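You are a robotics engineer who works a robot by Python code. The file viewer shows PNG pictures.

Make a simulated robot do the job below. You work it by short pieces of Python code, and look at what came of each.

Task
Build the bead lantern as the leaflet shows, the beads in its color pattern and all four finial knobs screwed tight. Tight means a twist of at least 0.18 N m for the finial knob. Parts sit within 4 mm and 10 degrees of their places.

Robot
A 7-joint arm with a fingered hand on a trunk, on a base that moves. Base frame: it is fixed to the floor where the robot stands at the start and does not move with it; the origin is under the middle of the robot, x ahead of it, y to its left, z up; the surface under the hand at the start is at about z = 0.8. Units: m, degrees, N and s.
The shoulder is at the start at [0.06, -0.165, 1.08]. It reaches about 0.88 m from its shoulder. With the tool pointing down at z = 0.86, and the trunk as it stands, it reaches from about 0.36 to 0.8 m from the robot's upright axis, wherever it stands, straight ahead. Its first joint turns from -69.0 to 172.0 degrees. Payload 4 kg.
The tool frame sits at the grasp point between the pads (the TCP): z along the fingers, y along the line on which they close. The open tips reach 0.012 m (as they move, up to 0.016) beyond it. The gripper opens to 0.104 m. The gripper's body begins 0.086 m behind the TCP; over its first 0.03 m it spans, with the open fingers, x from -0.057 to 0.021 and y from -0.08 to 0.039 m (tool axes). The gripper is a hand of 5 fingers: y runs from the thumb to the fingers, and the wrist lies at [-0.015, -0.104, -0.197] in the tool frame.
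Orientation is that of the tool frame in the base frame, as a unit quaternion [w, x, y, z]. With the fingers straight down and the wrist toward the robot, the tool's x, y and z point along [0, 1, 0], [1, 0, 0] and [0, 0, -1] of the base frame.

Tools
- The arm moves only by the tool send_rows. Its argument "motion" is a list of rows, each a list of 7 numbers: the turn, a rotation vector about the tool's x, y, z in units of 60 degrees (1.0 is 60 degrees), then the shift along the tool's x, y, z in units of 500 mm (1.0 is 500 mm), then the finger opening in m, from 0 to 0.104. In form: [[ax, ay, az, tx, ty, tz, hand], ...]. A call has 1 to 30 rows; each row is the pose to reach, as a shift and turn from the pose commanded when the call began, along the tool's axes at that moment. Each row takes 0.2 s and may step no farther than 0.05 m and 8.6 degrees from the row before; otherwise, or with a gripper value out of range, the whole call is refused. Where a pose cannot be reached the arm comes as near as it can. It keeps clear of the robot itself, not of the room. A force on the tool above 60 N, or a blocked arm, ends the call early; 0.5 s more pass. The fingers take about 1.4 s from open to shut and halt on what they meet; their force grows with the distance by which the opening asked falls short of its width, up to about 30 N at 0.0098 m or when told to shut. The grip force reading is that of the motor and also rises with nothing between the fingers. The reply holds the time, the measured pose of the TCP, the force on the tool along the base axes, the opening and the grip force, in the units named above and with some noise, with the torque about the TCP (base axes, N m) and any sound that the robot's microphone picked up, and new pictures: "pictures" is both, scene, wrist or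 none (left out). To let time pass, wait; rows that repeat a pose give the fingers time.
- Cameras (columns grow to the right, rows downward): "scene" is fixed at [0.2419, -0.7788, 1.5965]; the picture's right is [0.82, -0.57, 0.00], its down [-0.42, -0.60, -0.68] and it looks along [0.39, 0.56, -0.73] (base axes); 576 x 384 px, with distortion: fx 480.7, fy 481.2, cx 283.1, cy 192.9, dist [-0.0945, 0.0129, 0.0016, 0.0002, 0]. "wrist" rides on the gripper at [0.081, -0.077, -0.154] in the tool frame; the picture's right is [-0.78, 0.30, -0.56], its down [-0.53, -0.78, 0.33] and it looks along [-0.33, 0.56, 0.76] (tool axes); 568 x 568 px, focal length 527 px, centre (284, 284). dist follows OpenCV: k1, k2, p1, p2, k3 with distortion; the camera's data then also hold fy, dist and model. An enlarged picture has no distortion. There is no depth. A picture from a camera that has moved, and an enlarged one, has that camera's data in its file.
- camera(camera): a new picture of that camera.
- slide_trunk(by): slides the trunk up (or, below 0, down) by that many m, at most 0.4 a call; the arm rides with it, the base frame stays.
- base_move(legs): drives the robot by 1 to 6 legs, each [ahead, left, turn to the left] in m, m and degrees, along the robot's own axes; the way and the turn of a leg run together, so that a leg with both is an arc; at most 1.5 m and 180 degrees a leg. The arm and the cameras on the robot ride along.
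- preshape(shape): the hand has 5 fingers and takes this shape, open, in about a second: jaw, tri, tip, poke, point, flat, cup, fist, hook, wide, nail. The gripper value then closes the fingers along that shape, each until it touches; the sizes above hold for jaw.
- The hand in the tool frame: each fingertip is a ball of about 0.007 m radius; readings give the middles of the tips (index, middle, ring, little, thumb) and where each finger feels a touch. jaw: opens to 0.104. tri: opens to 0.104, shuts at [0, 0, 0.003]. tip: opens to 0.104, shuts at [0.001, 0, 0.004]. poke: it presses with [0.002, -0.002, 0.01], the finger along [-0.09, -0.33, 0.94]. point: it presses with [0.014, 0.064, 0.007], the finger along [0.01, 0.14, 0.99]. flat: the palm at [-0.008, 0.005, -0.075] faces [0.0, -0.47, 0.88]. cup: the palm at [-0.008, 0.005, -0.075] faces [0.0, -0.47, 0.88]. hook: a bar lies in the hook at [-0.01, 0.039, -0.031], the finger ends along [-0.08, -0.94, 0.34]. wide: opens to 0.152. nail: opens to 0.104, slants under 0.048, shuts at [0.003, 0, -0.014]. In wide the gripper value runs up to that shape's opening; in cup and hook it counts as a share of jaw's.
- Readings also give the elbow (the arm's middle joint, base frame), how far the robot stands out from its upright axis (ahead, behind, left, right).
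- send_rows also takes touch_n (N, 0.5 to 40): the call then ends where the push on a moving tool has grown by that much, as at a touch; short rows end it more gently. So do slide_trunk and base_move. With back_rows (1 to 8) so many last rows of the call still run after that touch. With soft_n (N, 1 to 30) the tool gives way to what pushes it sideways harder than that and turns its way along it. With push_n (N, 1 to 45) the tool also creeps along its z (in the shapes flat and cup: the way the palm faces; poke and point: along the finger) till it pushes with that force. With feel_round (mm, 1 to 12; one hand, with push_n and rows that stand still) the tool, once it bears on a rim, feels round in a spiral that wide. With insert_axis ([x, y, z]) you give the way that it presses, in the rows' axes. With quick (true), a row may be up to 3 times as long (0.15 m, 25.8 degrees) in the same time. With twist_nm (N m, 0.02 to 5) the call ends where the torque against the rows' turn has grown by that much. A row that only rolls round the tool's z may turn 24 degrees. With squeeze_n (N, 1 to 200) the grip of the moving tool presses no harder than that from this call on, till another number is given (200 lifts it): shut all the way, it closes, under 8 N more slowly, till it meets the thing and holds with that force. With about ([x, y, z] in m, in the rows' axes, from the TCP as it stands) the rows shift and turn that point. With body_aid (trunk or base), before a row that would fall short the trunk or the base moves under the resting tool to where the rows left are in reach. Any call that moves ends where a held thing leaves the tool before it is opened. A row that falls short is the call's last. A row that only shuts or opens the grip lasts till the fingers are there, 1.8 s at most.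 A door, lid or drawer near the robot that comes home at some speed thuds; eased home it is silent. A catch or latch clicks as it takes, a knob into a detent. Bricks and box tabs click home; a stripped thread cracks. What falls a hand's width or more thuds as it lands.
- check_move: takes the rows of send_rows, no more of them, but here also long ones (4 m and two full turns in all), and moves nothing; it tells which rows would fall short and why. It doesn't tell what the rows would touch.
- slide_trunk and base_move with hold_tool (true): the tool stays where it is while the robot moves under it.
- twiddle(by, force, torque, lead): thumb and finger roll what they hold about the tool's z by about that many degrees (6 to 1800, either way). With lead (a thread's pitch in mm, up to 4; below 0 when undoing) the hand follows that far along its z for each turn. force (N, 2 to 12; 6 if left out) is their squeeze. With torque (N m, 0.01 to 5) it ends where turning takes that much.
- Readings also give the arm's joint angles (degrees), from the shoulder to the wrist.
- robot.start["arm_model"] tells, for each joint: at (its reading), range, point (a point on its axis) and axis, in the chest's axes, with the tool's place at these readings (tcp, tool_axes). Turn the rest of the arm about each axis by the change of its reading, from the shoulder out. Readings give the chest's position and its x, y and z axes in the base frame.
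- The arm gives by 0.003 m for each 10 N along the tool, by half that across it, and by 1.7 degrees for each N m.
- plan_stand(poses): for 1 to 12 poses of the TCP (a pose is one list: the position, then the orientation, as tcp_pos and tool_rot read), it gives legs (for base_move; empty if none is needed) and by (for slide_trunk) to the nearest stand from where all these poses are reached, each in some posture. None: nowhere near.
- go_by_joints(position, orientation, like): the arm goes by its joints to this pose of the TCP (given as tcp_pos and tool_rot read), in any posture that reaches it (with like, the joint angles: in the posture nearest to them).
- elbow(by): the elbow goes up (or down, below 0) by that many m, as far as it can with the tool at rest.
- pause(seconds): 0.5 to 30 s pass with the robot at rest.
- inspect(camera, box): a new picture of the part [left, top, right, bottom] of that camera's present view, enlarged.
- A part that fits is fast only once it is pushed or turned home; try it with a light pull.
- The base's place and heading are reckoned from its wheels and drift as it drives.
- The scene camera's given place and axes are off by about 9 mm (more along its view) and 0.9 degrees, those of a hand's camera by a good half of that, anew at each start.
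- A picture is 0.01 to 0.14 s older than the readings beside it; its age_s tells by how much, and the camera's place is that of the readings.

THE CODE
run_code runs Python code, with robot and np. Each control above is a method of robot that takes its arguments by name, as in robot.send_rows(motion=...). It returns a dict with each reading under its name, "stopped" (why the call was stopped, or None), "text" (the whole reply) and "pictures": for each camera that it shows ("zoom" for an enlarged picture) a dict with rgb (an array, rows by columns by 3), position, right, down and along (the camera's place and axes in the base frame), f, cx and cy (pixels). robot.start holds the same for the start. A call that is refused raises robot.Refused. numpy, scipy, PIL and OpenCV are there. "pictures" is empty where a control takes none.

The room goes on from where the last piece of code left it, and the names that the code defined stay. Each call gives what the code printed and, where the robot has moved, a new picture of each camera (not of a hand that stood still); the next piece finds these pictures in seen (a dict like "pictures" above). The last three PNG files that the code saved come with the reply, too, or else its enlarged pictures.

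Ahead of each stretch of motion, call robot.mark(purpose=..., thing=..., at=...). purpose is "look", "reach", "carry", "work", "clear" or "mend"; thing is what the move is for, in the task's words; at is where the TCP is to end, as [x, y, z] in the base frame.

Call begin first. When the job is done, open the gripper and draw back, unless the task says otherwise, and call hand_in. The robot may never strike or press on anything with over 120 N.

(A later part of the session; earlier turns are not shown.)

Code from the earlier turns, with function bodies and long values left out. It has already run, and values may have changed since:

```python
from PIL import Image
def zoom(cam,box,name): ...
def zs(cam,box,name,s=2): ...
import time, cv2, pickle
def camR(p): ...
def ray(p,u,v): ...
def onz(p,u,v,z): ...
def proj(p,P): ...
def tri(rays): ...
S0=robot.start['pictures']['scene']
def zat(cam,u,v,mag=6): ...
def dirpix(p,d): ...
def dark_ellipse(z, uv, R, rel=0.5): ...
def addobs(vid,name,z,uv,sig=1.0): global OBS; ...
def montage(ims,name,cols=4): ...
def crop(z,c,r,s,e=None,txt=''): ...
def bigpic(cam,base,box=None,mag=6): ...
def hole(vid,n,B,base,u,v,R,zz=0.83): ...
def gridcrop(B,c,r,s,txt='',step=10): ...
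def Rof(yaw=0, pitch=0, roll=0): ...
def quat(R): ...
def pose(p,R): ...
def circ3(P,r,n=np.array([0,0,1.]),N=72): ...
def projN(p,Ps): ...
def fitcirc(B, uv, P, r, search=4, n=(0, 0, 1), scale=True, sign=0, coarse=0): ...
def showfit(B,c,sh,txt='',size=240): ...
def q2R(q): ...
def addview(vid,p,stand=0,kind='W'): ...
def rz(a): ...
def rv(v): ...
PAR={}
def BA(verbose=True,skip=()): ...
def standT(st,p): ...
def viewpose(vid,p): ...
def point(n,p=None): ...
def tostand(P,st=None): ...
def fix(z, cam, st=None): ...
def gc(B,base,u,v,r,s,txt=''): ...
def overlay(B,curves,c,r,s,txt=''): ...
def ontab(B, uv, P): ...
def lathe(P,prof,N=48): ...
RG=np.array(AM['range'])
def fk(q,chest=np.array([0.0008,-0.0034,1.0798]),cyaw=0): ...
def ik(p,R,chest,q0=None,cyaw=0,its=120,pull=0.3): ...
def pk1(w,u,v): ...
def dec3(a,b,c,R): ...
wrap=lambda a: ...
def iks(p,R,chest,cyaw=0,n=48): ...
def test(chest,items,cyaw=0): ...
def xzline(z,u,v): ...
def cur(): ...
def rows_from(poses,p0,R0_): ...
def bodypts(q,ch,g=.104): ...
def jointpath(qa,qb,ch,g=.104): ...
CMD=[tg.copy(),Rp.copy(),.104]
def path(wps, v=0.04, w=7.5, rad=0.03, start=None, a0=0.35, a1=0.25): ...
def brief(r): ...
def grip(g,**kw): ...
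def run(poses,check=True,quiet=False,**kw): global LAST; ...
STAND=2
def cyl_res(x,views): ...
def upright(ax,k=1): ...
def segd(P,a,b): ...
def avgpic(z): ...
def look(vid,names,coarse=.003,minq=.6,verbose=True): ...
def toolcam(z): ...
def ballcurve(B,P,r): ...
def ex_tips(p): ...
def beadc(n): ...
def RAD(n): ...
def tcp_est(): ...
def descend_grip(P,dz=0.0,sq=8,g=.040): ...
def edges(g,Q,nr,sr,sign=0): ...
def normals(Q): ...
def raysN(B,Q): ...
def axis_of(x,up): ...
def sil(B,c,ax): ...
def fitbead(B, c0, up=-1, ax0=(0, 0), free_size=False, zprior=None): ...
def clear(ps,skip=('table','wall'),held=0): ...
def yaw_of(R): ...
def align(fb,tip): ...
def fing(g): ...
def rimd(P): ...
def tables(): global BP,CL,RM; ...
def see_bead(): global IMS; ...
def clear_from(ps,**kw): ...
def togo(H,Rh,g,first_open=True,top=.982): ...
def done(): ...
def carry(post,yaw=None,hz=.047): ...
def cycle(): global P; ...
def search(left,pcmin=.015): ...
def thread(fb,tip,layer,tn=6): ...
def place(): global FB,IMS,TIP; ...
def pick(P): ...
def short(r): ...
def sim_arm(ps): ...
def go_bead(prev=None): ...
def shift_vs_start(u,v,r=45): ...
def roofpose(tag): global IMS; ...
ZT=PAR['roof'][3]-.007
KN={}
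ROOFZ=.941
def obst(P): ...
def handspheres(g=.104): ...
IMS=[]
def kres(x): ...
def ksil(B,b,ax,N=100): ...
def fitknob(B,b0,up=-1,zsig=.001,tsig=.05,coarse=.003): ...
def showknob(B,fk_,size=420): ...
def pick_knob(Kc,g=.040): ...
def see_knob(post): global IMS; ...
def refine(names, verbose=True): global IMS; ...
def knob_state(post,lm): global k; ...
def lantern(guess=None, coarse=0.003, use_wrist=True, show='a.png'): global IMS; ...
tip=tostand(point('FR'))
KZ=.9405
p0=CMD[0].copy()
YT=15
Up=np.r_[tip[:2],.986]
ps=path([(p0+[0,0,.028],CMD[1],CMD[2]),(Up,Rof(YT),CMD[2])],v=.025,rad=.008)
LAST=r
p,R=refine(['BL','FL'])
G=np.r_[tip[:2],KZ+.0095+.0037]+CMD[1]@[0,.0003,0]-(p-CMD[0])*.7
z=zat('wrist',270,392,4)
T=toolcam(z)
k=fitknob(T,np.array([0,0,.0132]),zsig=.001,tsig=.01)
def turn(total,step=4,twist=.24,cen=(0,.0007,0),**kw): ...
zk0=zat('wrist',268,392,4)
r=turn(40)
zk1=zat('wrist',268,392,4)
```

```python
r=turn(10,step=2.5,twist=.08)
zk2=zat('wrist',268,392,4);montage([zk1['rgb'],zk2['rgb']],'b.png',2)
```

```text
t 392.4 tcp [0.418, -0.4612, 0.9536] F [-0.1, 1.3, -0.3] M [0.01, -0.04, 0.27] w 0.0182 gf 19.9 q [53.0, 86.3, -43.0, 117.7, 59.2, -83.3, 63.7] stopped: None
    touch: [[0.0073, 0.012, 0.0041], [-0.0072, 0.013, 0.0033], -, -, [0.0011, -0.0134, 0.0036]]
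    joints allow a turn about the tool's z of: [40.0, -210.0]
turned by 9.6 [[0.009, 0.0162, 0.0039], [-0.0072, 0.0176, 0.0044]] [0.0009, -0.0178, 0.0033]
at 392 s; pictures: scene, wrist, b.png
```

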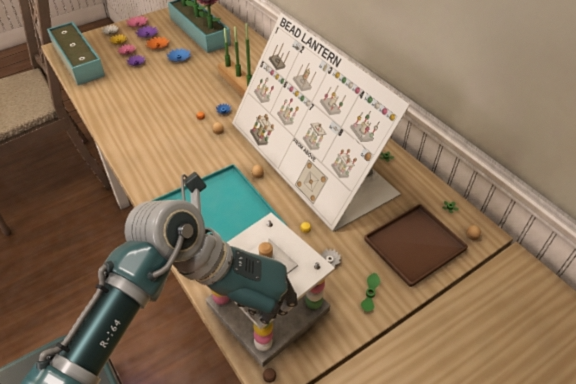

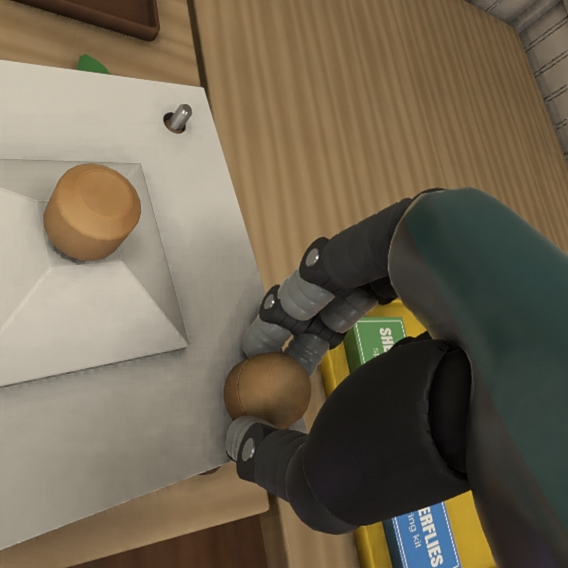

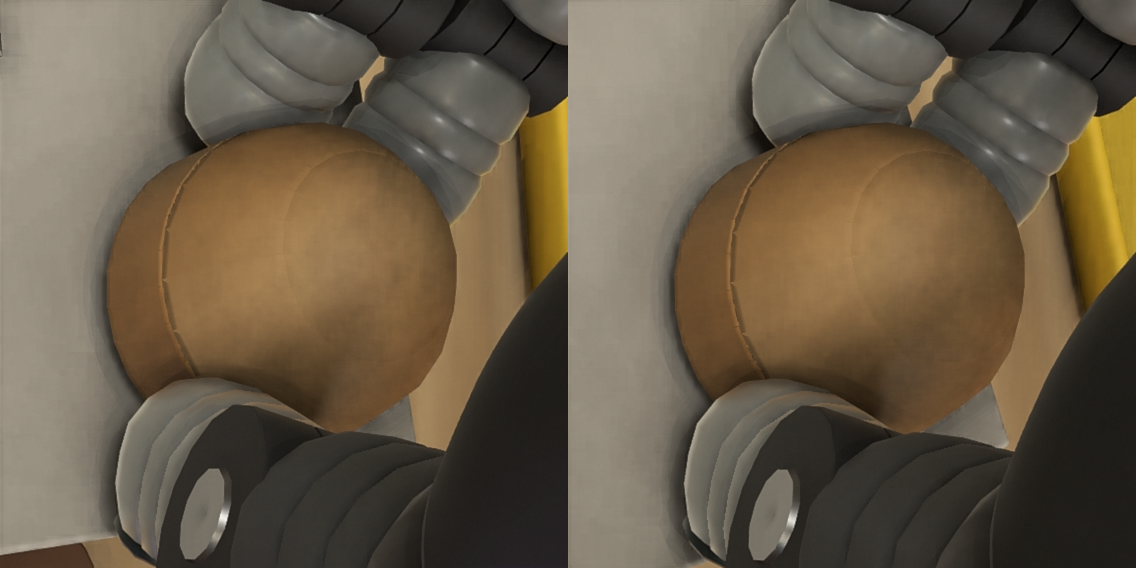

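```python
def knob_from_scene(n):
    z=fix(zat('scene',*proj(fix(S0,'scene'),KN[n]+[0,0,.013])),'scene');k=fitknob(z,KN[n],up=1,zsig=1e-5,tsig=1e-4,coarse=.005);print(n,k['b'],k['inl']);IMS.append(showknob(z,k,568));return k['b']
IMS=[]
for n in('k3','k4','k2'): KN[n]=knob_from_scene(n)
montage(IMS,'a.png',3)
for y in(45,60,75,90): print(y,clear_from([(KN['k3']+[0,0,.014],Rof(y),.04)]),clear_from([(KN['k4']+[0,0,.014],Rof(y),.04)]))
def leave_to(H,Rh,g,top=1.012,k=.55):
    p,R=CMD[0].copy(),CMD[1];y0=yaw_of(R);y1=yaw_of(Rh);d=H[:2]-p[:2]
    return [(p,R,g)]+path([(np.r_[p[:2],top],R,g),(np.r_[p[:2]+d*k,top+.004],Rof(y0+(y1-y0)*(.15+.7*k)),g),(H+[0,0,.02],Rof(y0+(y1-y0)*.98),g),(H,Rh,g)],v=.045,rad=[.03,.08,.015],start=(p,R,g))
ps=leave_to(KN['k3']+[0,0,.052],Rof(75),.04);print(len(ps),clear_from(ps[3:]))
def sim_arm(ps):
    q=np.array(LAST['joint angles'],float);ch=np.array(LAST['chest position']);cy=np.degrees(np.arctan2(LAST['chest axes'][1][0],LAST['chest axes'][0][0]))
    off=np.array(LAST['tcp_pos'])-fk(q,ch,cy)[0];ch=ch+off;out={};M,b=standT(STAND,PAR);qs=[]
    for p,R,g in ps:
        for it in range(8):
            P_,Rc_,pts,axs=fk(q,ch,cy);e=np.r_[p-P_,.3*cv2.Rodrigues(R@Rc_.T)[0].ravel()];J=np.r_[np.cross(axs,P_-pts).T,.3*axs.T]
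            q=q+np.degrees(J.T@np.linalg.solve(J@J.T+1e-5*np.eye(6),e))
        qs.append(np.minimum(q-RG[:,0],RG[:,1]-q).min())
        A=np.r_[np.linspace(pts[3],pts[5],8),np.linspace(pts[1],pts[3],5)];rad=np.r_[[.07,.06,.05,.04,.035,.035,.04,.045],[.06]*4+[.07]]
        for k_,d in obst(A@M.T+b).items(): out[k_]=min(out.get(k_,9),round(float((d-rad).min()),3))
    return {k_:v for k_,v in out.items() if v<.08},'margin',round(min(qs)),np.round(q).tolist(),np.round(pts[3],2).tolist()
print(sim_arm(ps+[(KN['k3']+[0,0,.014],Rof(75),.04)]))
```

```text
k3 [ 0.6376 -0.0953  0.8009] (0.42, 0.7352941176470589)
k4 [0.6378 0.0887 0.8009] (0.38, 0.0)
k2 [ 0.9098 -0.498   0.8009] (0.6, 0.7352941176470589)
45 {'leaflet': 0.011, 'posts': 0.119, 'candle': 0.179, 'stack': 0.117, 'roof': 0.104, 'handle': 0.168, 'knobs': 0.262} {'leaflet': 0.014, 'posts': 0.292, 'candle': 0.342, 'stack': 0.284, 'roof': 0.275, 'handle': 0.338, 'knobs': 0.429}
60 {'leaflet': 0.013, 'posts': 0.117, 'candle': 0.179, 'stack': 0.115, 'roof': 0.102, 'handle': 0.168, 'knobs': 0.263} {'leaflet': 0.015, 'posts': 0.283, 'candle': 0.336, 'stack': 0.276, 'roof': 0.266, 'handle': 0.332, 'knobs': 0.425}
75 {'leaflet': 0.014, 'posts': 0.126, 'candle': 0.188, 'stack': 0.123, 'roof': 0.11, 'handle': 0.178, 'knobs': 0.273} {'leaflet': 0.016, 'posts': 0.284, 'candle': 0.339, 'stack': 0.277, 'roof': 0.267, 'handle': 0.335, 'knobs': 0.429}
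90 {'leaflet': 0.018, 'posts': 0.127, 'candle': 0.181, 'stack': 0.121, 'roof': 0.111, 'handle': 0.176, 'knobs': 0.271} {'leaflet': 0.02, 'posts': 0.294, 'candle': 0.35, 'stack': 0.287, 'roof': 0.276, 'handle': 0.347, 'knobs': 0.442}
20 {'leaflet': 0.033, 'posts': 0.048, 'candle': 0.089, 'stack': 0.071, 'roof': 0.06, 'handle': 0.011, 'knobs': 0.041}
({'posts': 0.027, 'stack': 0.031, 'roof': 0.019, 'handle': 0.064, 'knobs': 0.076}, 'margin', 21, [69.0, 15.0, -51.0, 42.0, 83.0, -75.0, -59.0], [0.32, -0.29, 1.0])
at 392 s; pictures: a.png
```

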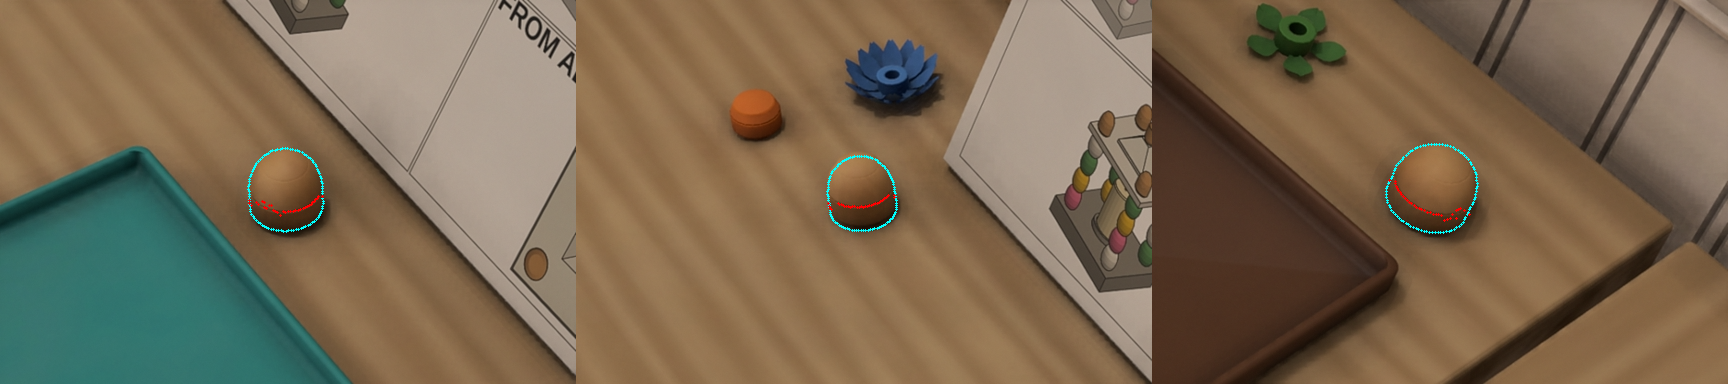

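```python
for y in(40,45,50,60):
    ps=leave_to(KN['k3']+[0,0,.052],Rof(y),.04,top=1.018);f,rad=fing(.04);P_=KN['k3']+[0,0,.014]+f@Rof(y).T
    print(y,len(ps),{a:b for a,b in clear_from(ps[3:]).items() if b<.04},sim_arm(ps+[(KN['k3']+[0,0,.014],Rof(y),.04)]),'rim',round((rimd(P_)-rad).min(),4))
```

```text
40 16 {'leaflet': 0.029, 'handle': 0.018} ({'posts': 0.017, 'stack': 0.015, 'roof': 0.002, 'handle': 0.065, 'knobs': 0.076}, 'margin', 17, [63.0, 23.0, -55.0, 66.0, 62.0, -63.0, -7.0], [0.29, -0.34, 0.97]) rim 0.0017
45 17 {'leaflet': 0.03, 'handle': 0.018} ({'posts': 0.016, 'stack': 0.014, 'roof': 0.001, 'handle': 0.064, 'knobs': 0.077}, 'margin', 18, [63.0, 22.0, -54.0, 64.0, 66.0, -64.0, -15.0], [0.3, -0.33, 0.97]) rim 0.0034
50 17 {'leaflet': 0.031, 'handle': 0.018} ({'posts': 0.015, 'stack': 0.014, 'roof': 0.001, 'handle': 0.063, 'knobs': 0.077}, 'margin', 18, [64.0, 21.0, -53.0, 61.0, 69.0, -65.0, -22.0], [0.3, -0.33, 0.97]) rim 0.0054
60 18 {'leaflet': 0.032, 'handle': 0.017} ({'posts': 0.015, 'stack': 0.017, 'roof': 0.003, 'handle': 0.063, 'knobs': 0.076}, 'margin', 19, [65.0, 19.0, -52.0, 55.0, 76.0, -68.0, -37.0], [0.3, -0.32, 0.98]) rim 0.01
at 392 s; pictures: none, as the robot has not moved
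```

```python
ps=leave_to(KN['k3']+[0,0,.052],Rof(75),.038,top=1.018);print(sim_arm(ps),{a:b for a,b in clear_from(ps[3:]).items() if b<.04})
robot.mark(purpose='reach',thing='finial knob',at=(KN['k3']+[0,0,.014]).tolist())
r=run(ps,quiet=True);short(r);print(r['moment'])
def knob_from_wrist(n):
    base=fix(avgpic(robot.camera(camera='wrist')['pictures']['wrist']),'wrist');z=fix(avgpic(zat('wrist',*proj(base,KN[n]+[0,0,.013]),4)),'wrist')
    k=fitknob(z,KN[n],up=1,zsig=.0003,tsig=.005,coarse=.004);print(n,k['b'],(k['b']-KN[n])*1000,k['inl']);Image.fromarray(showknob(z,k,568)).save('a.png');return np.r_[k['b'][:2],ZT],k
Kc,k=knob_from_wrist('k3');print(sim_arm([(Kc+[0,0,.014],Rof(75),.04)]))
zs('scene',[170,170,350,370],'b.png',2)
```

```text
({'posts': 0.028, 'stack': 0.04, 'roof': 0.028, 'handle': 0.065, 'knobs': 0.076}, 'margin', 19, [72.0, 15.0, -51.0, 45.0, 83.0, -78.0, -55.0], [0.32, -0.3, 1.01]) {'leaflet': 0.033, 'handle': 0.017}
OFF by [ 0.0009 -0.0007 -0.0026]
  t 397.9 tcp [0.6385, -0.096, 0.8503] F [-0.2, -0.3, -0.7] w 0.0369 gf 0.0 q [71, 16, -51, 47, 83, -78, -55] el [0.32, -0.3, 1.01] [] 
[0.01, -0.03, -0.01]
k3 [ 0.6393 -0.0963  0.7994] [ 1.6919 -1.0574 -1.4735] (0.92, 1.0)
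({'posts': 0.018, 'stack': 0.022, 'roof': 0.011, 'handle': 0.064}, 'margin', 39, [68.0, 16.0, -51.0, 46.0, 83.0, -75.0, -57.0], [0.32, -0.3, 0.99])
at 398 s; pictures: scene, wrist, a.png, b.png
```

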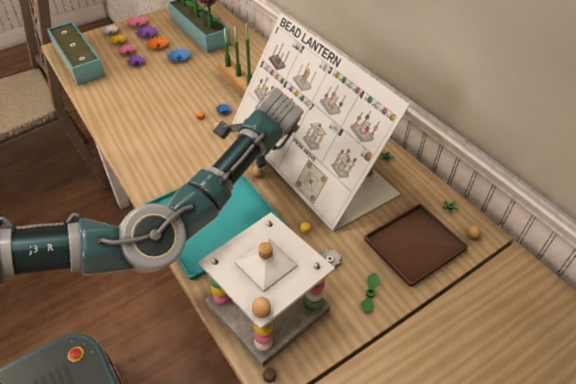

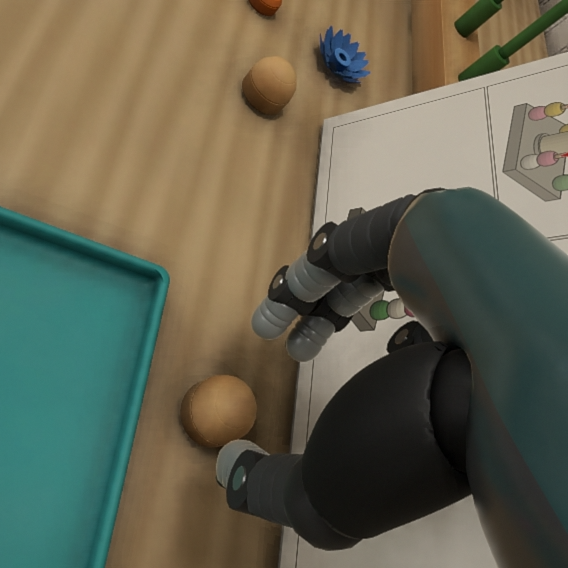

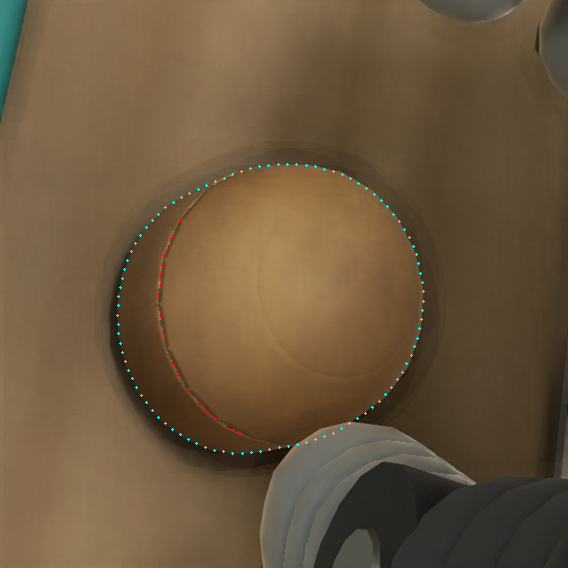

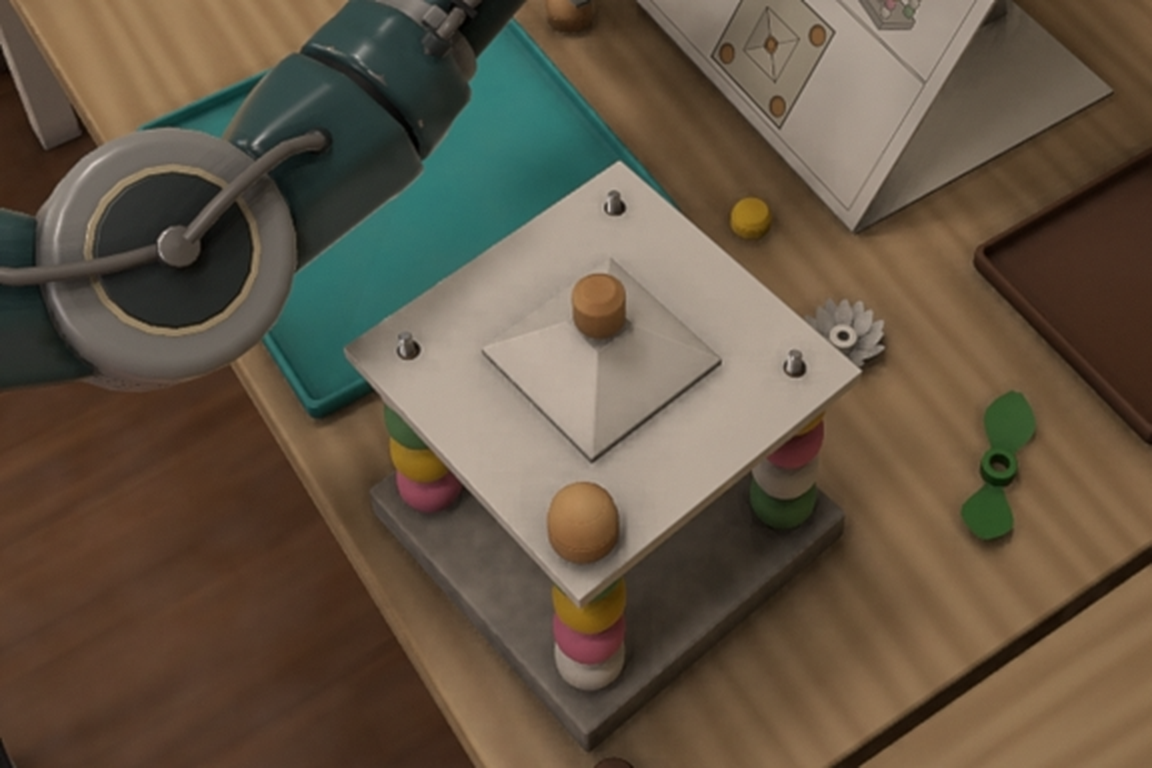

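```python
r=robot.elbow(by=0.07);LAST=r;short(r)
Kc,k=knob_from_wrist('k3');print(sim_arm([(Kc+[0,0,.014],Rof(75),.04)]))
ZK=k['b'][2]
def pick_knob(Kc,g=.038,dz=0):
    p,R=tcp_est();err=p-CMD[0];G=Kc+[0,0,.0098+.0037+dz]+CMD[1]@[-.0002,-.0003,0]-np.r_[err[:2]*.7,err[2]*.6]
    r=run([(np.r_[G[:2],CMD[0][2]-.01],CMD[1],g),(G,CMD[1],g)],touch_n=4,quiet=True);short(r)
    if r['stopped']: raise RuntimeError('touch on the way down')
    z=zat('wrist',270,392,4);T=toolcam(z);p,R=tcp_est();k=fitknob(T,R.T@(Kc-p),zsig=.0007,tsig=.01);print('  knob in tool',k['b']*1000,np.degrees(k['ax'][:2]),k['inl'])
    Image.fromarray(showknob(T,k,568)).save('a.png')
    if np.abs(k['b'][:2]).max()>.0025 or not .0112<k['b'][2]<.0158: raise RuntimeError('off centre')
    r=grip(0.0,squeeze_n=8,quiet=True);short(r);assert .014<r['grip_width']<.028
    return k
k=pick_knob(Kc,dz=(ZK-ZT)*.5)
```

```text
t 399.4 tcp [0.6384, -0.0961, 0.8503] F [0.6, 0.5, -0.2] w 0.0369 gf 0.0 q [85, 21, -91, 48, 119, -62, -58] el [0.32, -0.32, 1.08] [] 
k3 [ 0.6393 -0.0964  0.7993] [ 1.6447 -1.1709 -1.6035] (0.94, 1.0)
({'posts': 0.048, 'stack': 0.064, 'roof': 0.054, 'handle': 0.072}, 'margin', 43, [82.0, 20.0, -91.0, 45.0, 119.0, -60.0, -60.0], [0.33, -0.32, 1.06])
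OFF by [-0.001  -0.0005 -0.002 ]
  t 401.4 tcp [0.6377, -0.0972, 0.813] F [0.0, -0.2, -0.3] w 0.0369 gf 0.0 q [81, 20, -90, 45, 118, -61, -61] el [0.32, -0.31, 1.06] [] 
  knob in tool [-0.3307  0.0441 13.258 ] [-0.1629 -0.0482] (0.98, 1.0)
OFF by [-0.001  -0.0005 -0.0023]
  t 402.6 tcp [0.6377, -0.0972, 0.8127] F [-0.4, -0.1, -1.2] w 0.021 gf 8.8 q [81, 20, -90, 45, 118, -61, -61] el [0.32, -0.31, 1.06] ['touch: [[0.0073, 0.0107, 0.0042], [-0.0068, 0.0108, 0.0038], -, -, [-0.0005, -0.0139, 0.003]]']
at 403 s; pictures: scene, wrist, a.png
```

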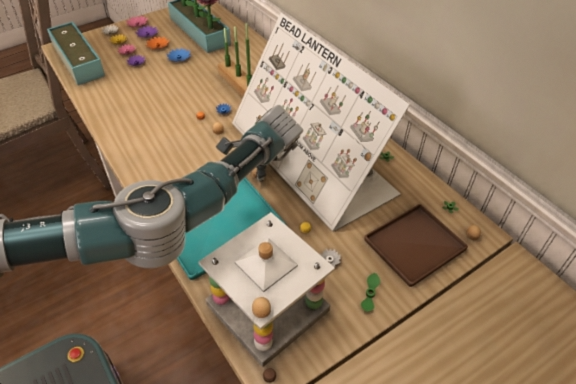

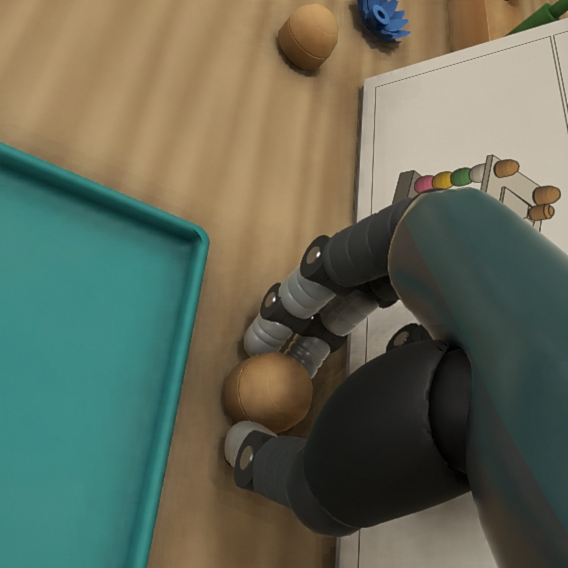

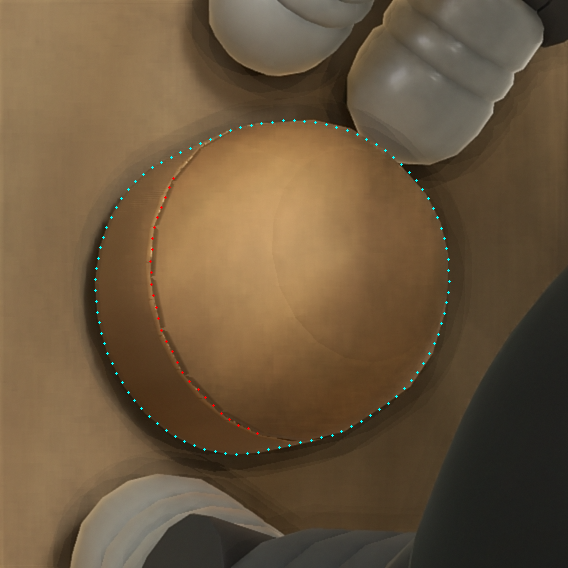

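```python
def carry_knob(post,yaw,via=None):
    tip=tostand(point(post));p0=CMD[0].copy();H=tip+[0,0,.0133+.008];d=H[:2]-p0[:2];y0=yaw_of(CMD[1])
    w=[(p0+[-.006,0,.04],CMD[1],0),(np.r_[p0[:2]+d*.55,1.0] if via is None else via,Rof(y0+(yaw-y0)*.7),0),(H+[0,0,.026],Rof(yaw),0),(H,Rof(yaw),0)]
    ps=path(w,v=.042,rad=[.02,.07,.02]);print(len(ps),{a:b for a,b in clear(ps[:-2],held=.017).items() if b<.04},sim_arm(ps));return ps
def over_stud(post):
    global k,IMS
    z=zat('wrist',268,394,4);T=toolcam(z);k=fitknob(T,np.array([0,0,.0133]),zsig=.0008,tsig=.05);Image.fromarray(showknob(T,k,568)).save('b.png')
    lantern(use_wrist=False);p,R=tcp_est();b=p+R@k['b'];tip=tostand(point(post))
    print('  in tool',k['b']*1000,k['inl'],'bottom - tip',(b-tip)*1000,'tilt',np.degrees((R@k['ax'])[:2]));return b,tip,R@k['ax']
ps=carry_knob('BL',80)
robot.mark(purpose='carry',thing='finial knob',at=(tostand(point('BL'))+[0,0,.004]).tolist())
r=run(ps,quiet=True);short(r)
b,tip,ax=over_stud('BL')
```

```text
12 {'leaflet': 0.016, 'posts': 0.021, 'roof': 0.035} ({'posts': 0.053, 'stack': 0.07, 'roof': 0.06, 'handle': 0.074}, 'margin', 31, [95.0, 59.0, -86.0, 73.0, 124.0, -82.0, -64.0], [0.2, -0.5, 1.12])
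OFF by [-0.001  -0.002   0.0006]
  t 405.5 tcp [0.5169, -0.333, 0.9736] F [0.3, 1.1, -0.6] w 0.0193 gf 8.3 q [97, 58, -89, 72, 125, -82, -66] el [0.2, -0.49, 1.13] ['touch: [[0.0061, 0.0108, 0.0038], [-0.0077, 0.0123, 0.0038], -, -, [-0.0004, -0.0148, 0.0026]]'] 
lantern moved mm [-5.1284 -8.947 ] deg 7.55 step [-0.4543  0.3874] [('scene', 'BR')] [ 0. -0.]
  in tool [-1.2543 -0.3186 12.9882] (0.91, 0.8571428571428571) bottom - tip [ 0.3371 -2.0603  8.463 ] tilt [-0.5913  1.3403]
at 406 s; pictures: scene, wrist, b.png, a.png
```

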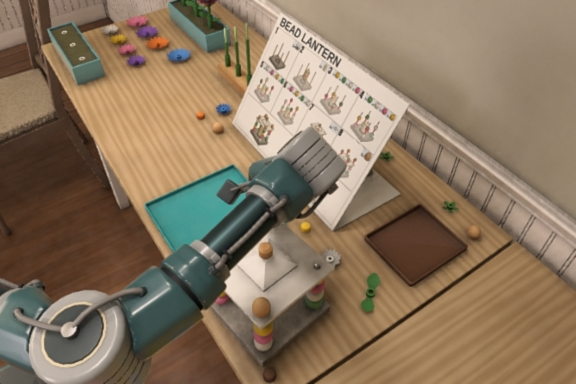

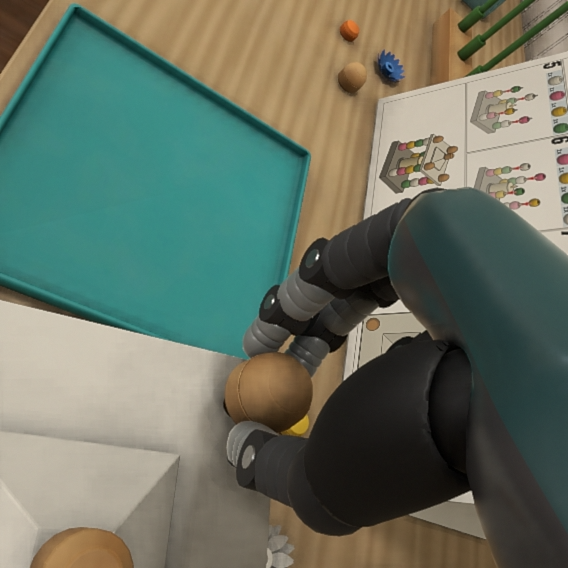

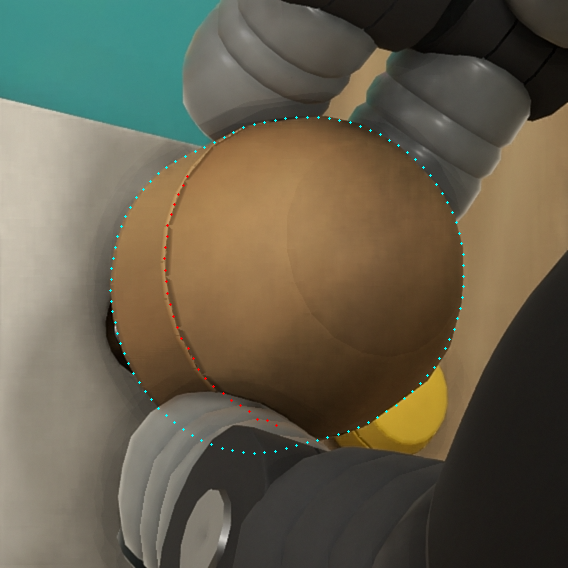

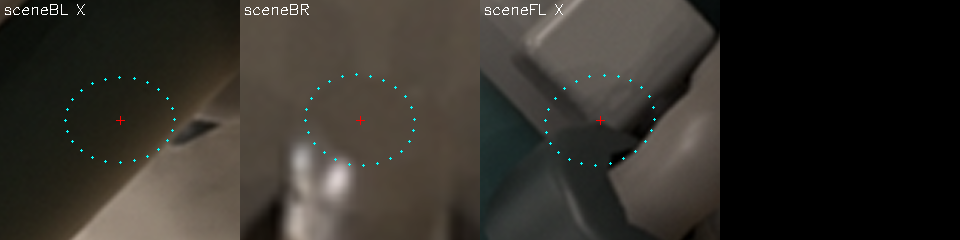

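```python
PAR['base'][:2]+=[.0004543,-.0003874];tip=tostand(point('BL'))
z=fix(avgpic(zat('wrist',225,405,6)),'wrist')
Image.fromarray(overlay(z,[circ3(np.r_[tip[:2],ROOFZ],.0049,N=90)],np.array([284,284]),140,3)).save('a.png');print((b-tip)*1000)
```

```text
[-0.115  -1.6703  8.463 ]
at 406 s; pictures: a.png
```

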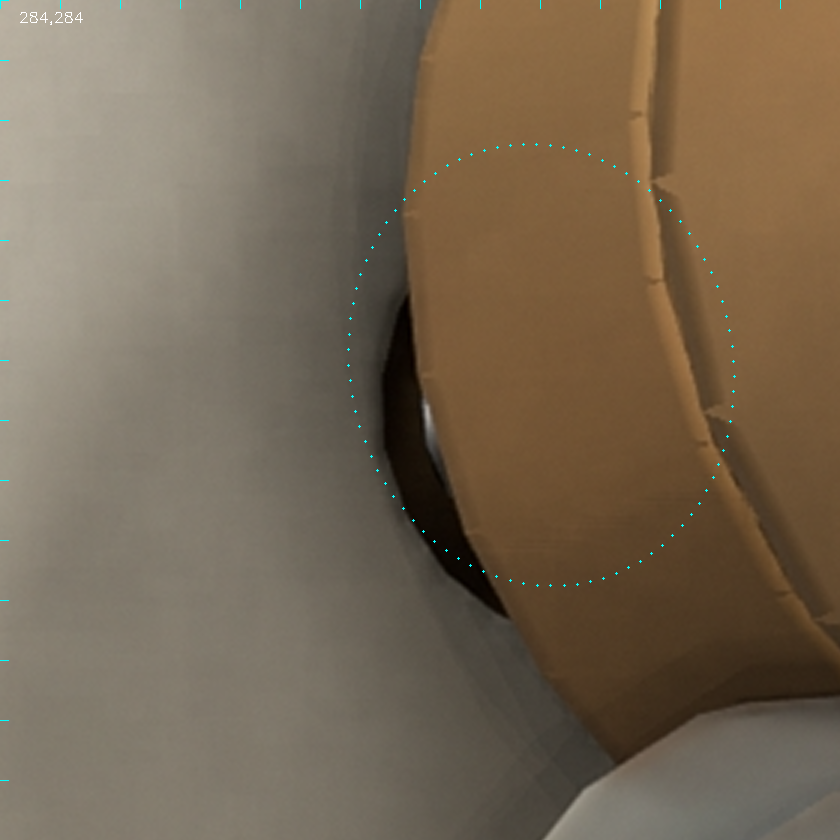

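```python
def seat(b,tip,d,post):
    t=CMD[0]+np.r_[d,0];h=b[2]-tip[2]
    rows=[(t-[0,0,h*.4],CMD[1],0),(t-[0,0,h],CMD[1],0)]+[(t-[0,0,h+x],CMD[1],0) for x in(.003,.006,.008,.0095)]
    r=run(rows,touch_n=2.5,quiet=True);short(r)
    global k
    z=zat('wrist',268,394,4);T=toolcam(z);k=fitknob(T,k['b'],zsig=.0008,tsig=.05);Image.fromarray(showknob(T,k,568)).save('b.png')
    p,R=tcp_est();b=p+R@k['b'];print('  in tool',k['b']*1000,k['inl'],'bottom - tip',(b-tip)*1000,'tilt',np.degrees((R@k['ax'])[:2]),r['moment']);return b
b=seat(b,tip,[.0004,.0011],'BL')
```

```text
OFF by [-0.0009 -0.0018 -0.0001]
  t 406.9 tcp [0.5174, -0.3317, 0.955] F [0.2, -0.3, 0.1] w 0.0182 gf 7.7 q [95, 58, -89, 73, 124, -81, -66] el [0.2, -0.49, 1.12] ['touch: [[0.0069, 0.0115, 0.0039], [-0.0069, 0.011, 0.0045], -, -, [-0.0001, -0.0141, 0.0031]]'] 
  in tool [-0.8734 -0.4548 12.6091] (0.85, 0.9642857142857143) bottom - tip [ 0.072   0.0845 -9.0717] tilt [ 0.1789 -0.0423] [0.01, -0.02, -0.01]
at 407 s; pictures: scene, wrist, b.png
```

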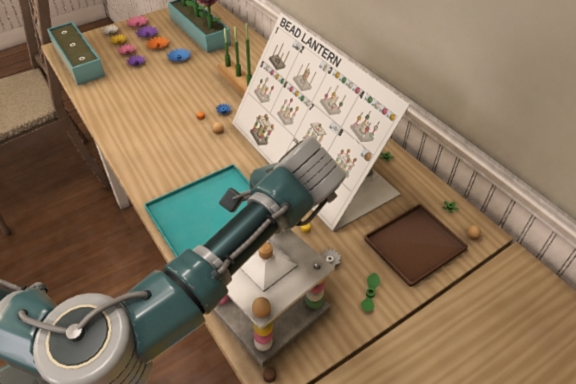

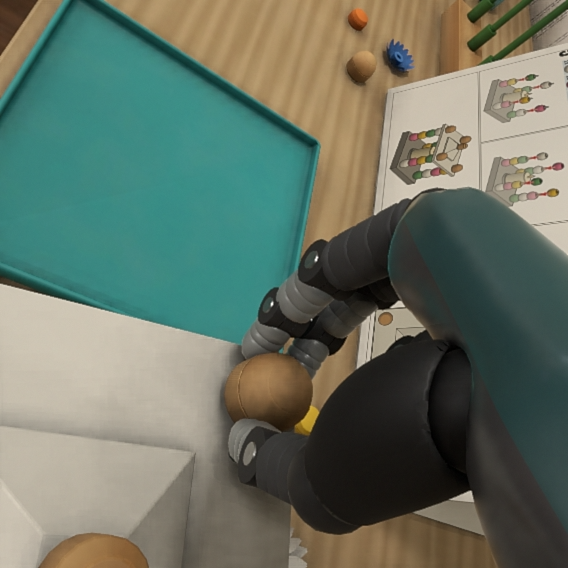

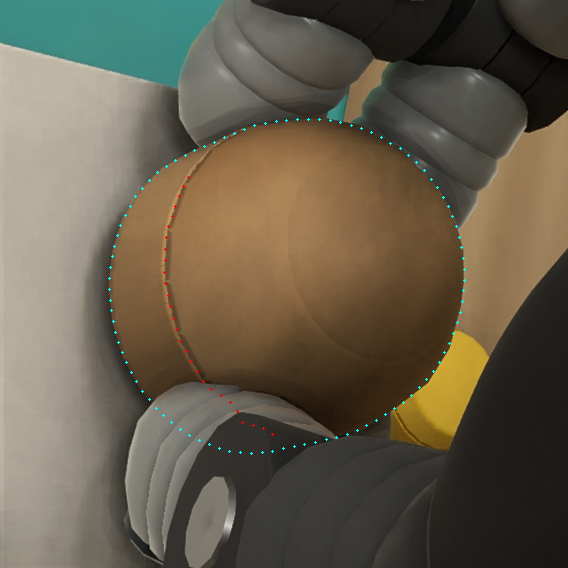

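```python
print([l for l in LAST['text'].split('\n') if 'allow' in l])
def arc(total,step,g,cen,dz=0,start=None):
    p0,R0_=(CMD[0].copy(),CMD[1].copy()) if start is None else start;c=p0+R0_@np.array(cen)
    for N in range(1,40):
        kk=np.arange(N);sp=np.minimum(1,np.minimum(.4*(kk+1),.4*(N-kk)))
        if sp.sum()*step>=abs(total):break
    ps=[]
    for s in np.cumsum(sp)/sp.sum():
        Rz=rz(-np.radians(total*s));ps.append((c+Rz@(p0-c)+[0,0,dz*s],Rz@R0_,g))
    return ps
CEN=np.r_[k['b'][:2],0]
ps=arc(135,14,0,CEN,-.0007);print(len(ps),sim_arm(ps),{a:b for a,b in clear(ps).items() if b<.04})
robot.mark(purpose='work',thing='finial knob',at=ps[-1][0].tolist())
r=run(ps,twist_nm=.1);print(yaw_of(q2R(r['tool_rot'])))
z=zat('wrist',268,394,4);T=toolcam(z);k=fitknob(T,k['b'],zsig=.0008,tsig=.05);Image.fromarray(showknob(T,k,568)).save('b.png')
p,R=tcp_est();b=p+R@k['b'];print('  in tool',k['b']*1000,k['inl'],'bottom - tip',(b-tip)*1000)
KNOBS=['FR','BL'];lantern()
```

```text
["joints allow a turn about the tool's z of: [240.0, -100.0]"]
12 ({}, 'margin', 19, [107.0, 52.0, -104.0, 102.0, 64.0, -96.0, 102.0], [0.22, -0.48, 1.16]) {'posts': 0.008, 'candle': 0.039, 'stack': 0.012, 'roof': 0.002, 'handle': 0.012}
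t 409.7 tcp [0.5187, -0.3308, 0.9552] F [-1.7, -3.1, 1.5] M [0.01, 0.01, 0.03] w 0.0201 gf 7.6 q [105.8, 53.1, -102.5, 102.4, 62.8, -96.4, 101.5] stopped: None
    touch: [[0.0075, 0.011, 0.0023], [-0.0081, 0.0123, 0.0041], -, -, [-0.0018, -0.0137, 0.0018]]
    joints allow a turn about the tool's z of: [100.0, -230.0]
-55.30600731281055
  in tool [-1.7415 -0.6176 11.9827] (0.84, 0.8571428571428571) bottom - tip [-0.7928 -0.506  -8.264 ]
lantern moved mm [-4.7427 -9.2758] deg 7.52 step [-0.0686  0.0586] [('scene', 'BR'), ('scene', 'FL')] [-0.2  0.1  0.2 -0.1]
at 410 s; pictures: scene, wrist, b.png, a.png
```

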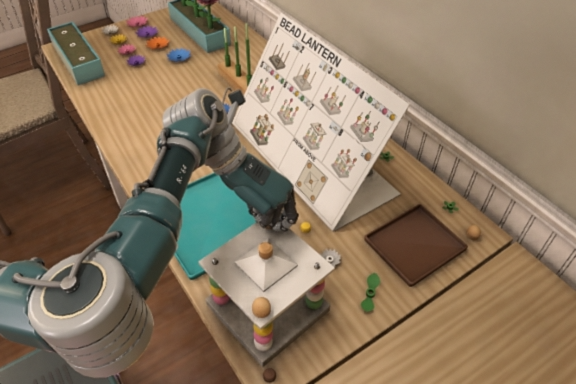

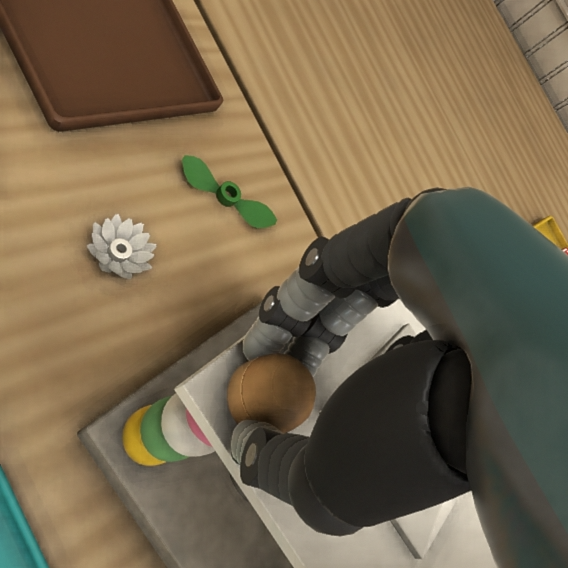

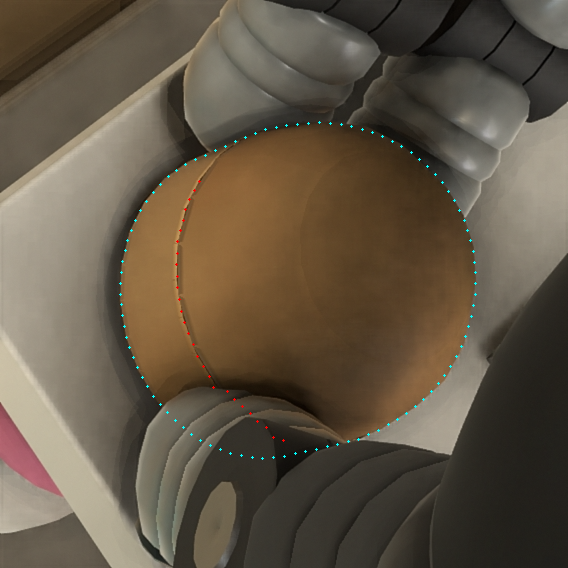

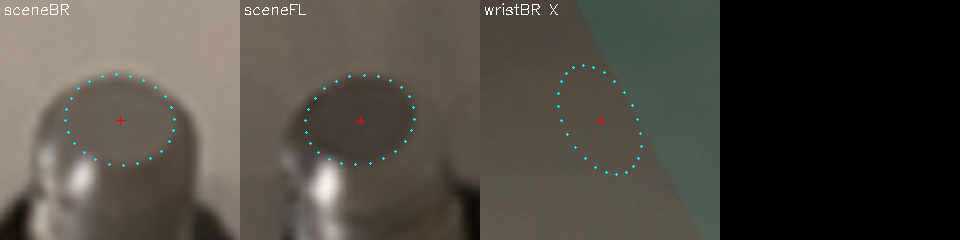

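```python
def swing(pA,RA,g=.037,step=20):
    # open, turn back about the knob to the stroke's start pose, close
    p0,R0_=CMD[0].copy(),CMD[1].copy();tot=yaw_of(R0_)-yaw_of(RA);ps=arc(tot,step,g,CEN);e=pA-ps[-1][0]
    ps=[(p+e*(i+1)/len(ps),R,g) for i,(p,R,g) in enumerate(ps)]
    return [(p0,R0_,g)]+ps
def stroke(total,off,twist=.1,step=14,dz=-.0004):
    ps=arc(total,step,0,CEN,dz);ang=np.array([yaw_of(CMD[1])-yaw_of(R) for _,R,_ in ps])/total
    return [(p+np.array(off)*a,R,g) for (p,R,g),a in zip(ps,ang)]
def see_inhand():
    global k
    z=zat('wrist',268,394,4);T=toolcam(z);k=fitknob(T,np.array([0,0,.0128]),zsig=.0008,tsig=.01);Image.fromarray(showknob(T,k,568)).save('b.png')
    p,R=tcp_est();b=p+R@k['b'];print('   in tool',k['b']*1000,'bottom - tip',(b-tip)*1000);return k
ps0=arc(-135,14,0,CEN);PA,RA=ps0[-1][0]+[0,0,.0004],ps0[-1][1];OFF=np.array([-.0006,-.0011,0]);NS=1
def another(total=135,sq=10,twist=.1):
    global NS,PA
    r=run(swing(PA,RA),quiet=True);assert not r['stopped']
    if any(l.startswith('touch') for l in r['text'].split('\n')): short(r);raise RuntimeError('open finger touches')
    r=grip(0.0,squeeze_n=sq,quiet=True);F0=r['ft_force'];assert .014<r['grip_width']<.028
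    r=run(stroke(total,OFF,twist),twist_nm=twist,quiet=True);NS+=1;PA=PA-[0,0,.0003]
    print('stroke',NS,'t',r['clock'],'F start',F0,'F end',r['ft_force'],'Mz',r['moment'][2],'yaw %.0f'%yaw_of(q2R(r['tool_rot'])),'gf',r['gripper_force'],r['stopped']);see_inhand();return r
r=another();lantern(use_wrist=False)
```

```text
stroke 2 t 417.2 F start [0.8, 2.4, 0.6] F end [-1.8, -2.0, 1.1] Mz 0.04 yaw -55 gf 10.2 None
   in tool [-0.5459 -2.0956 12.0636] bottom - tip [ 0.0942 -0.5985 -9.3512]
lantern moved mm [-4.747  -9.2711] deg 7.52 step [-0.0043  0.0047] [('scene', 'BR'), ('scene', 'FL')] [-0.2  0.1  0.2 -0.1]
at 417 s; pictures: scene, wrist, b.png, a.png
```

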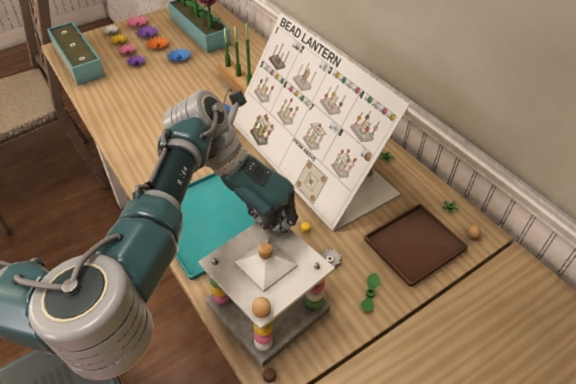

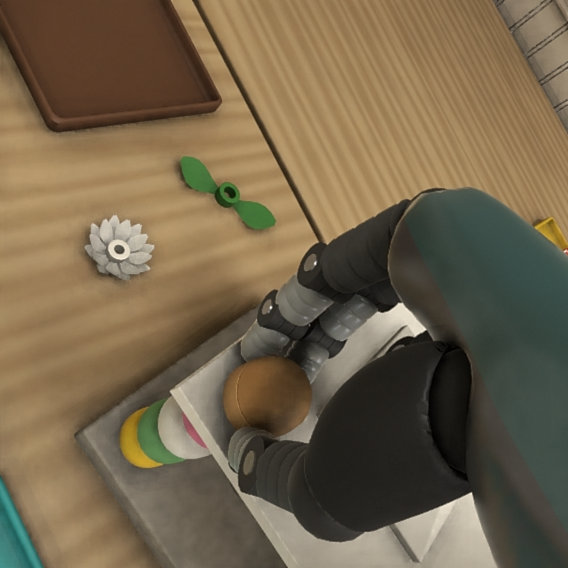

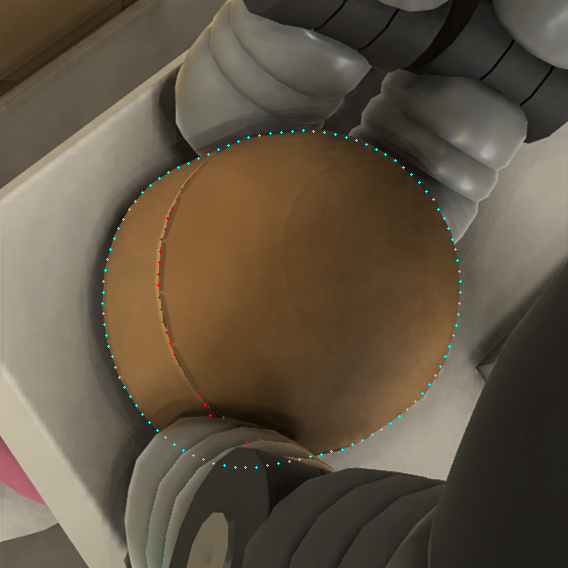

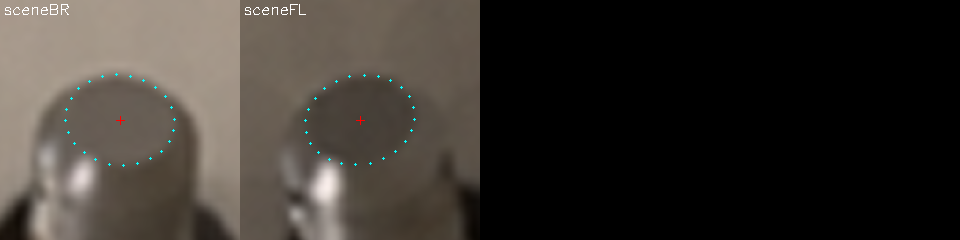

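```python
def stroke(total,off,twist=.1,step=14,dz=0):
    ps=arc(total,step,0,CEN,dz);ang=np.array([yaw_of(CMD[1])-yaw_of(R) for _,R,_ in ps])/total
    return [(p+np.array(off)*a,R,g) for (p,R,g),a in zip(ps,ang)]
def another(total=135,sq=10,twist=.1):
    global NS,PA,OFF
    r=run(swing(PA,RA),quiet=True);assert not r['stopped']
    if any(l.startswith('touch') for l in r['text'].split('\n')): short(r);raise RuntimeError('open finger touches')
    r=grip(0.0,squeeze_n=sq,quiet=True);F0=np.array(r['ft_force']);assert .014<r['grip_width']<.028
    r=run(stroke(total,OFF,twist),twist_nm=twist,quiet=True);NS+=1;F1=np.array(r['ft_force'])
    print('stroke',NS,'t',r['clock'],'F start',F0,'F end',F1,'Mz',r['moment'][2],'yaw %.0f'%yaw_of(q2R(r['tool_rot'])),'gf',r['gripper_force'],r['stopped']);see_inhand()
    PA=PA+np.r_[F0[:2]*.00015,0]
    if not r['stopped']: OFF=OFF+np.r_[(F1-F0)[:2]*.00015,0]
    return r
PA=PA+[.0001,.0004,.0002];OFF=OFF+[-.0004,-.0007,0]
for i in range(4):
    r=another()
    if r['stopped'] or r['moment'][2]>.09:break
lantern(use_wrist=False)
```

```text
OFF by [-0.0005 -0.002  -0.0016]
stroke 3 t 425.0 F start [1.8 2.4 0. ] F end [ 1.9 -1.5 -0.9] Mz 0.04 yaw -55 gf 8.5 None
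   in tool [-0.285  -1.56   12.3872] bottom - tip [ 0.0807 -0.3859 -9.8838]
stroke 4 t 432.6 F start [-0.6  0.9  1.2] F end [ 1.1 -3.1  0.1] Mz 0.01 yaw -55 gf 9.9 None
   in tool [-1.049  -1.9247 12.7205] bottom - tip [-0.5571 -0.0168 -9.4533]
stroke 5 t 440.1 F start [ 1.   0.6 -0.1] F end [ 0.2  1.4 -0.1] Mz 0.03 yaw -55 gf 7.3 None
   in tool [-0.7678 -2.3227 13.186 ] bottom - tip [ 0.0543  0.061  -9.8248]
OFF by [-0.0014  0.     -0.0018]
stroke 6 t 448.0 F start [-0.1  0.6  0.6] F end [ 1.8 -1.5 -0.7] Mz 0.03 yaw -55 gf 10.4 None
   in tool [-0.8465 -1.7126 12.8046] bottom - tip [ -0.8749  -0.0115 -11.3043]
lantern moved mm [-4.7544 -9.2832] deg 7.53 step [-0.0074 -0.012 ] [('scene', 'BR'), ('scene', 'FL')] [-0.2  0.1  0.2 -0.1]
at 448 s; pictures: scene, wrist, b.png, a.png
```

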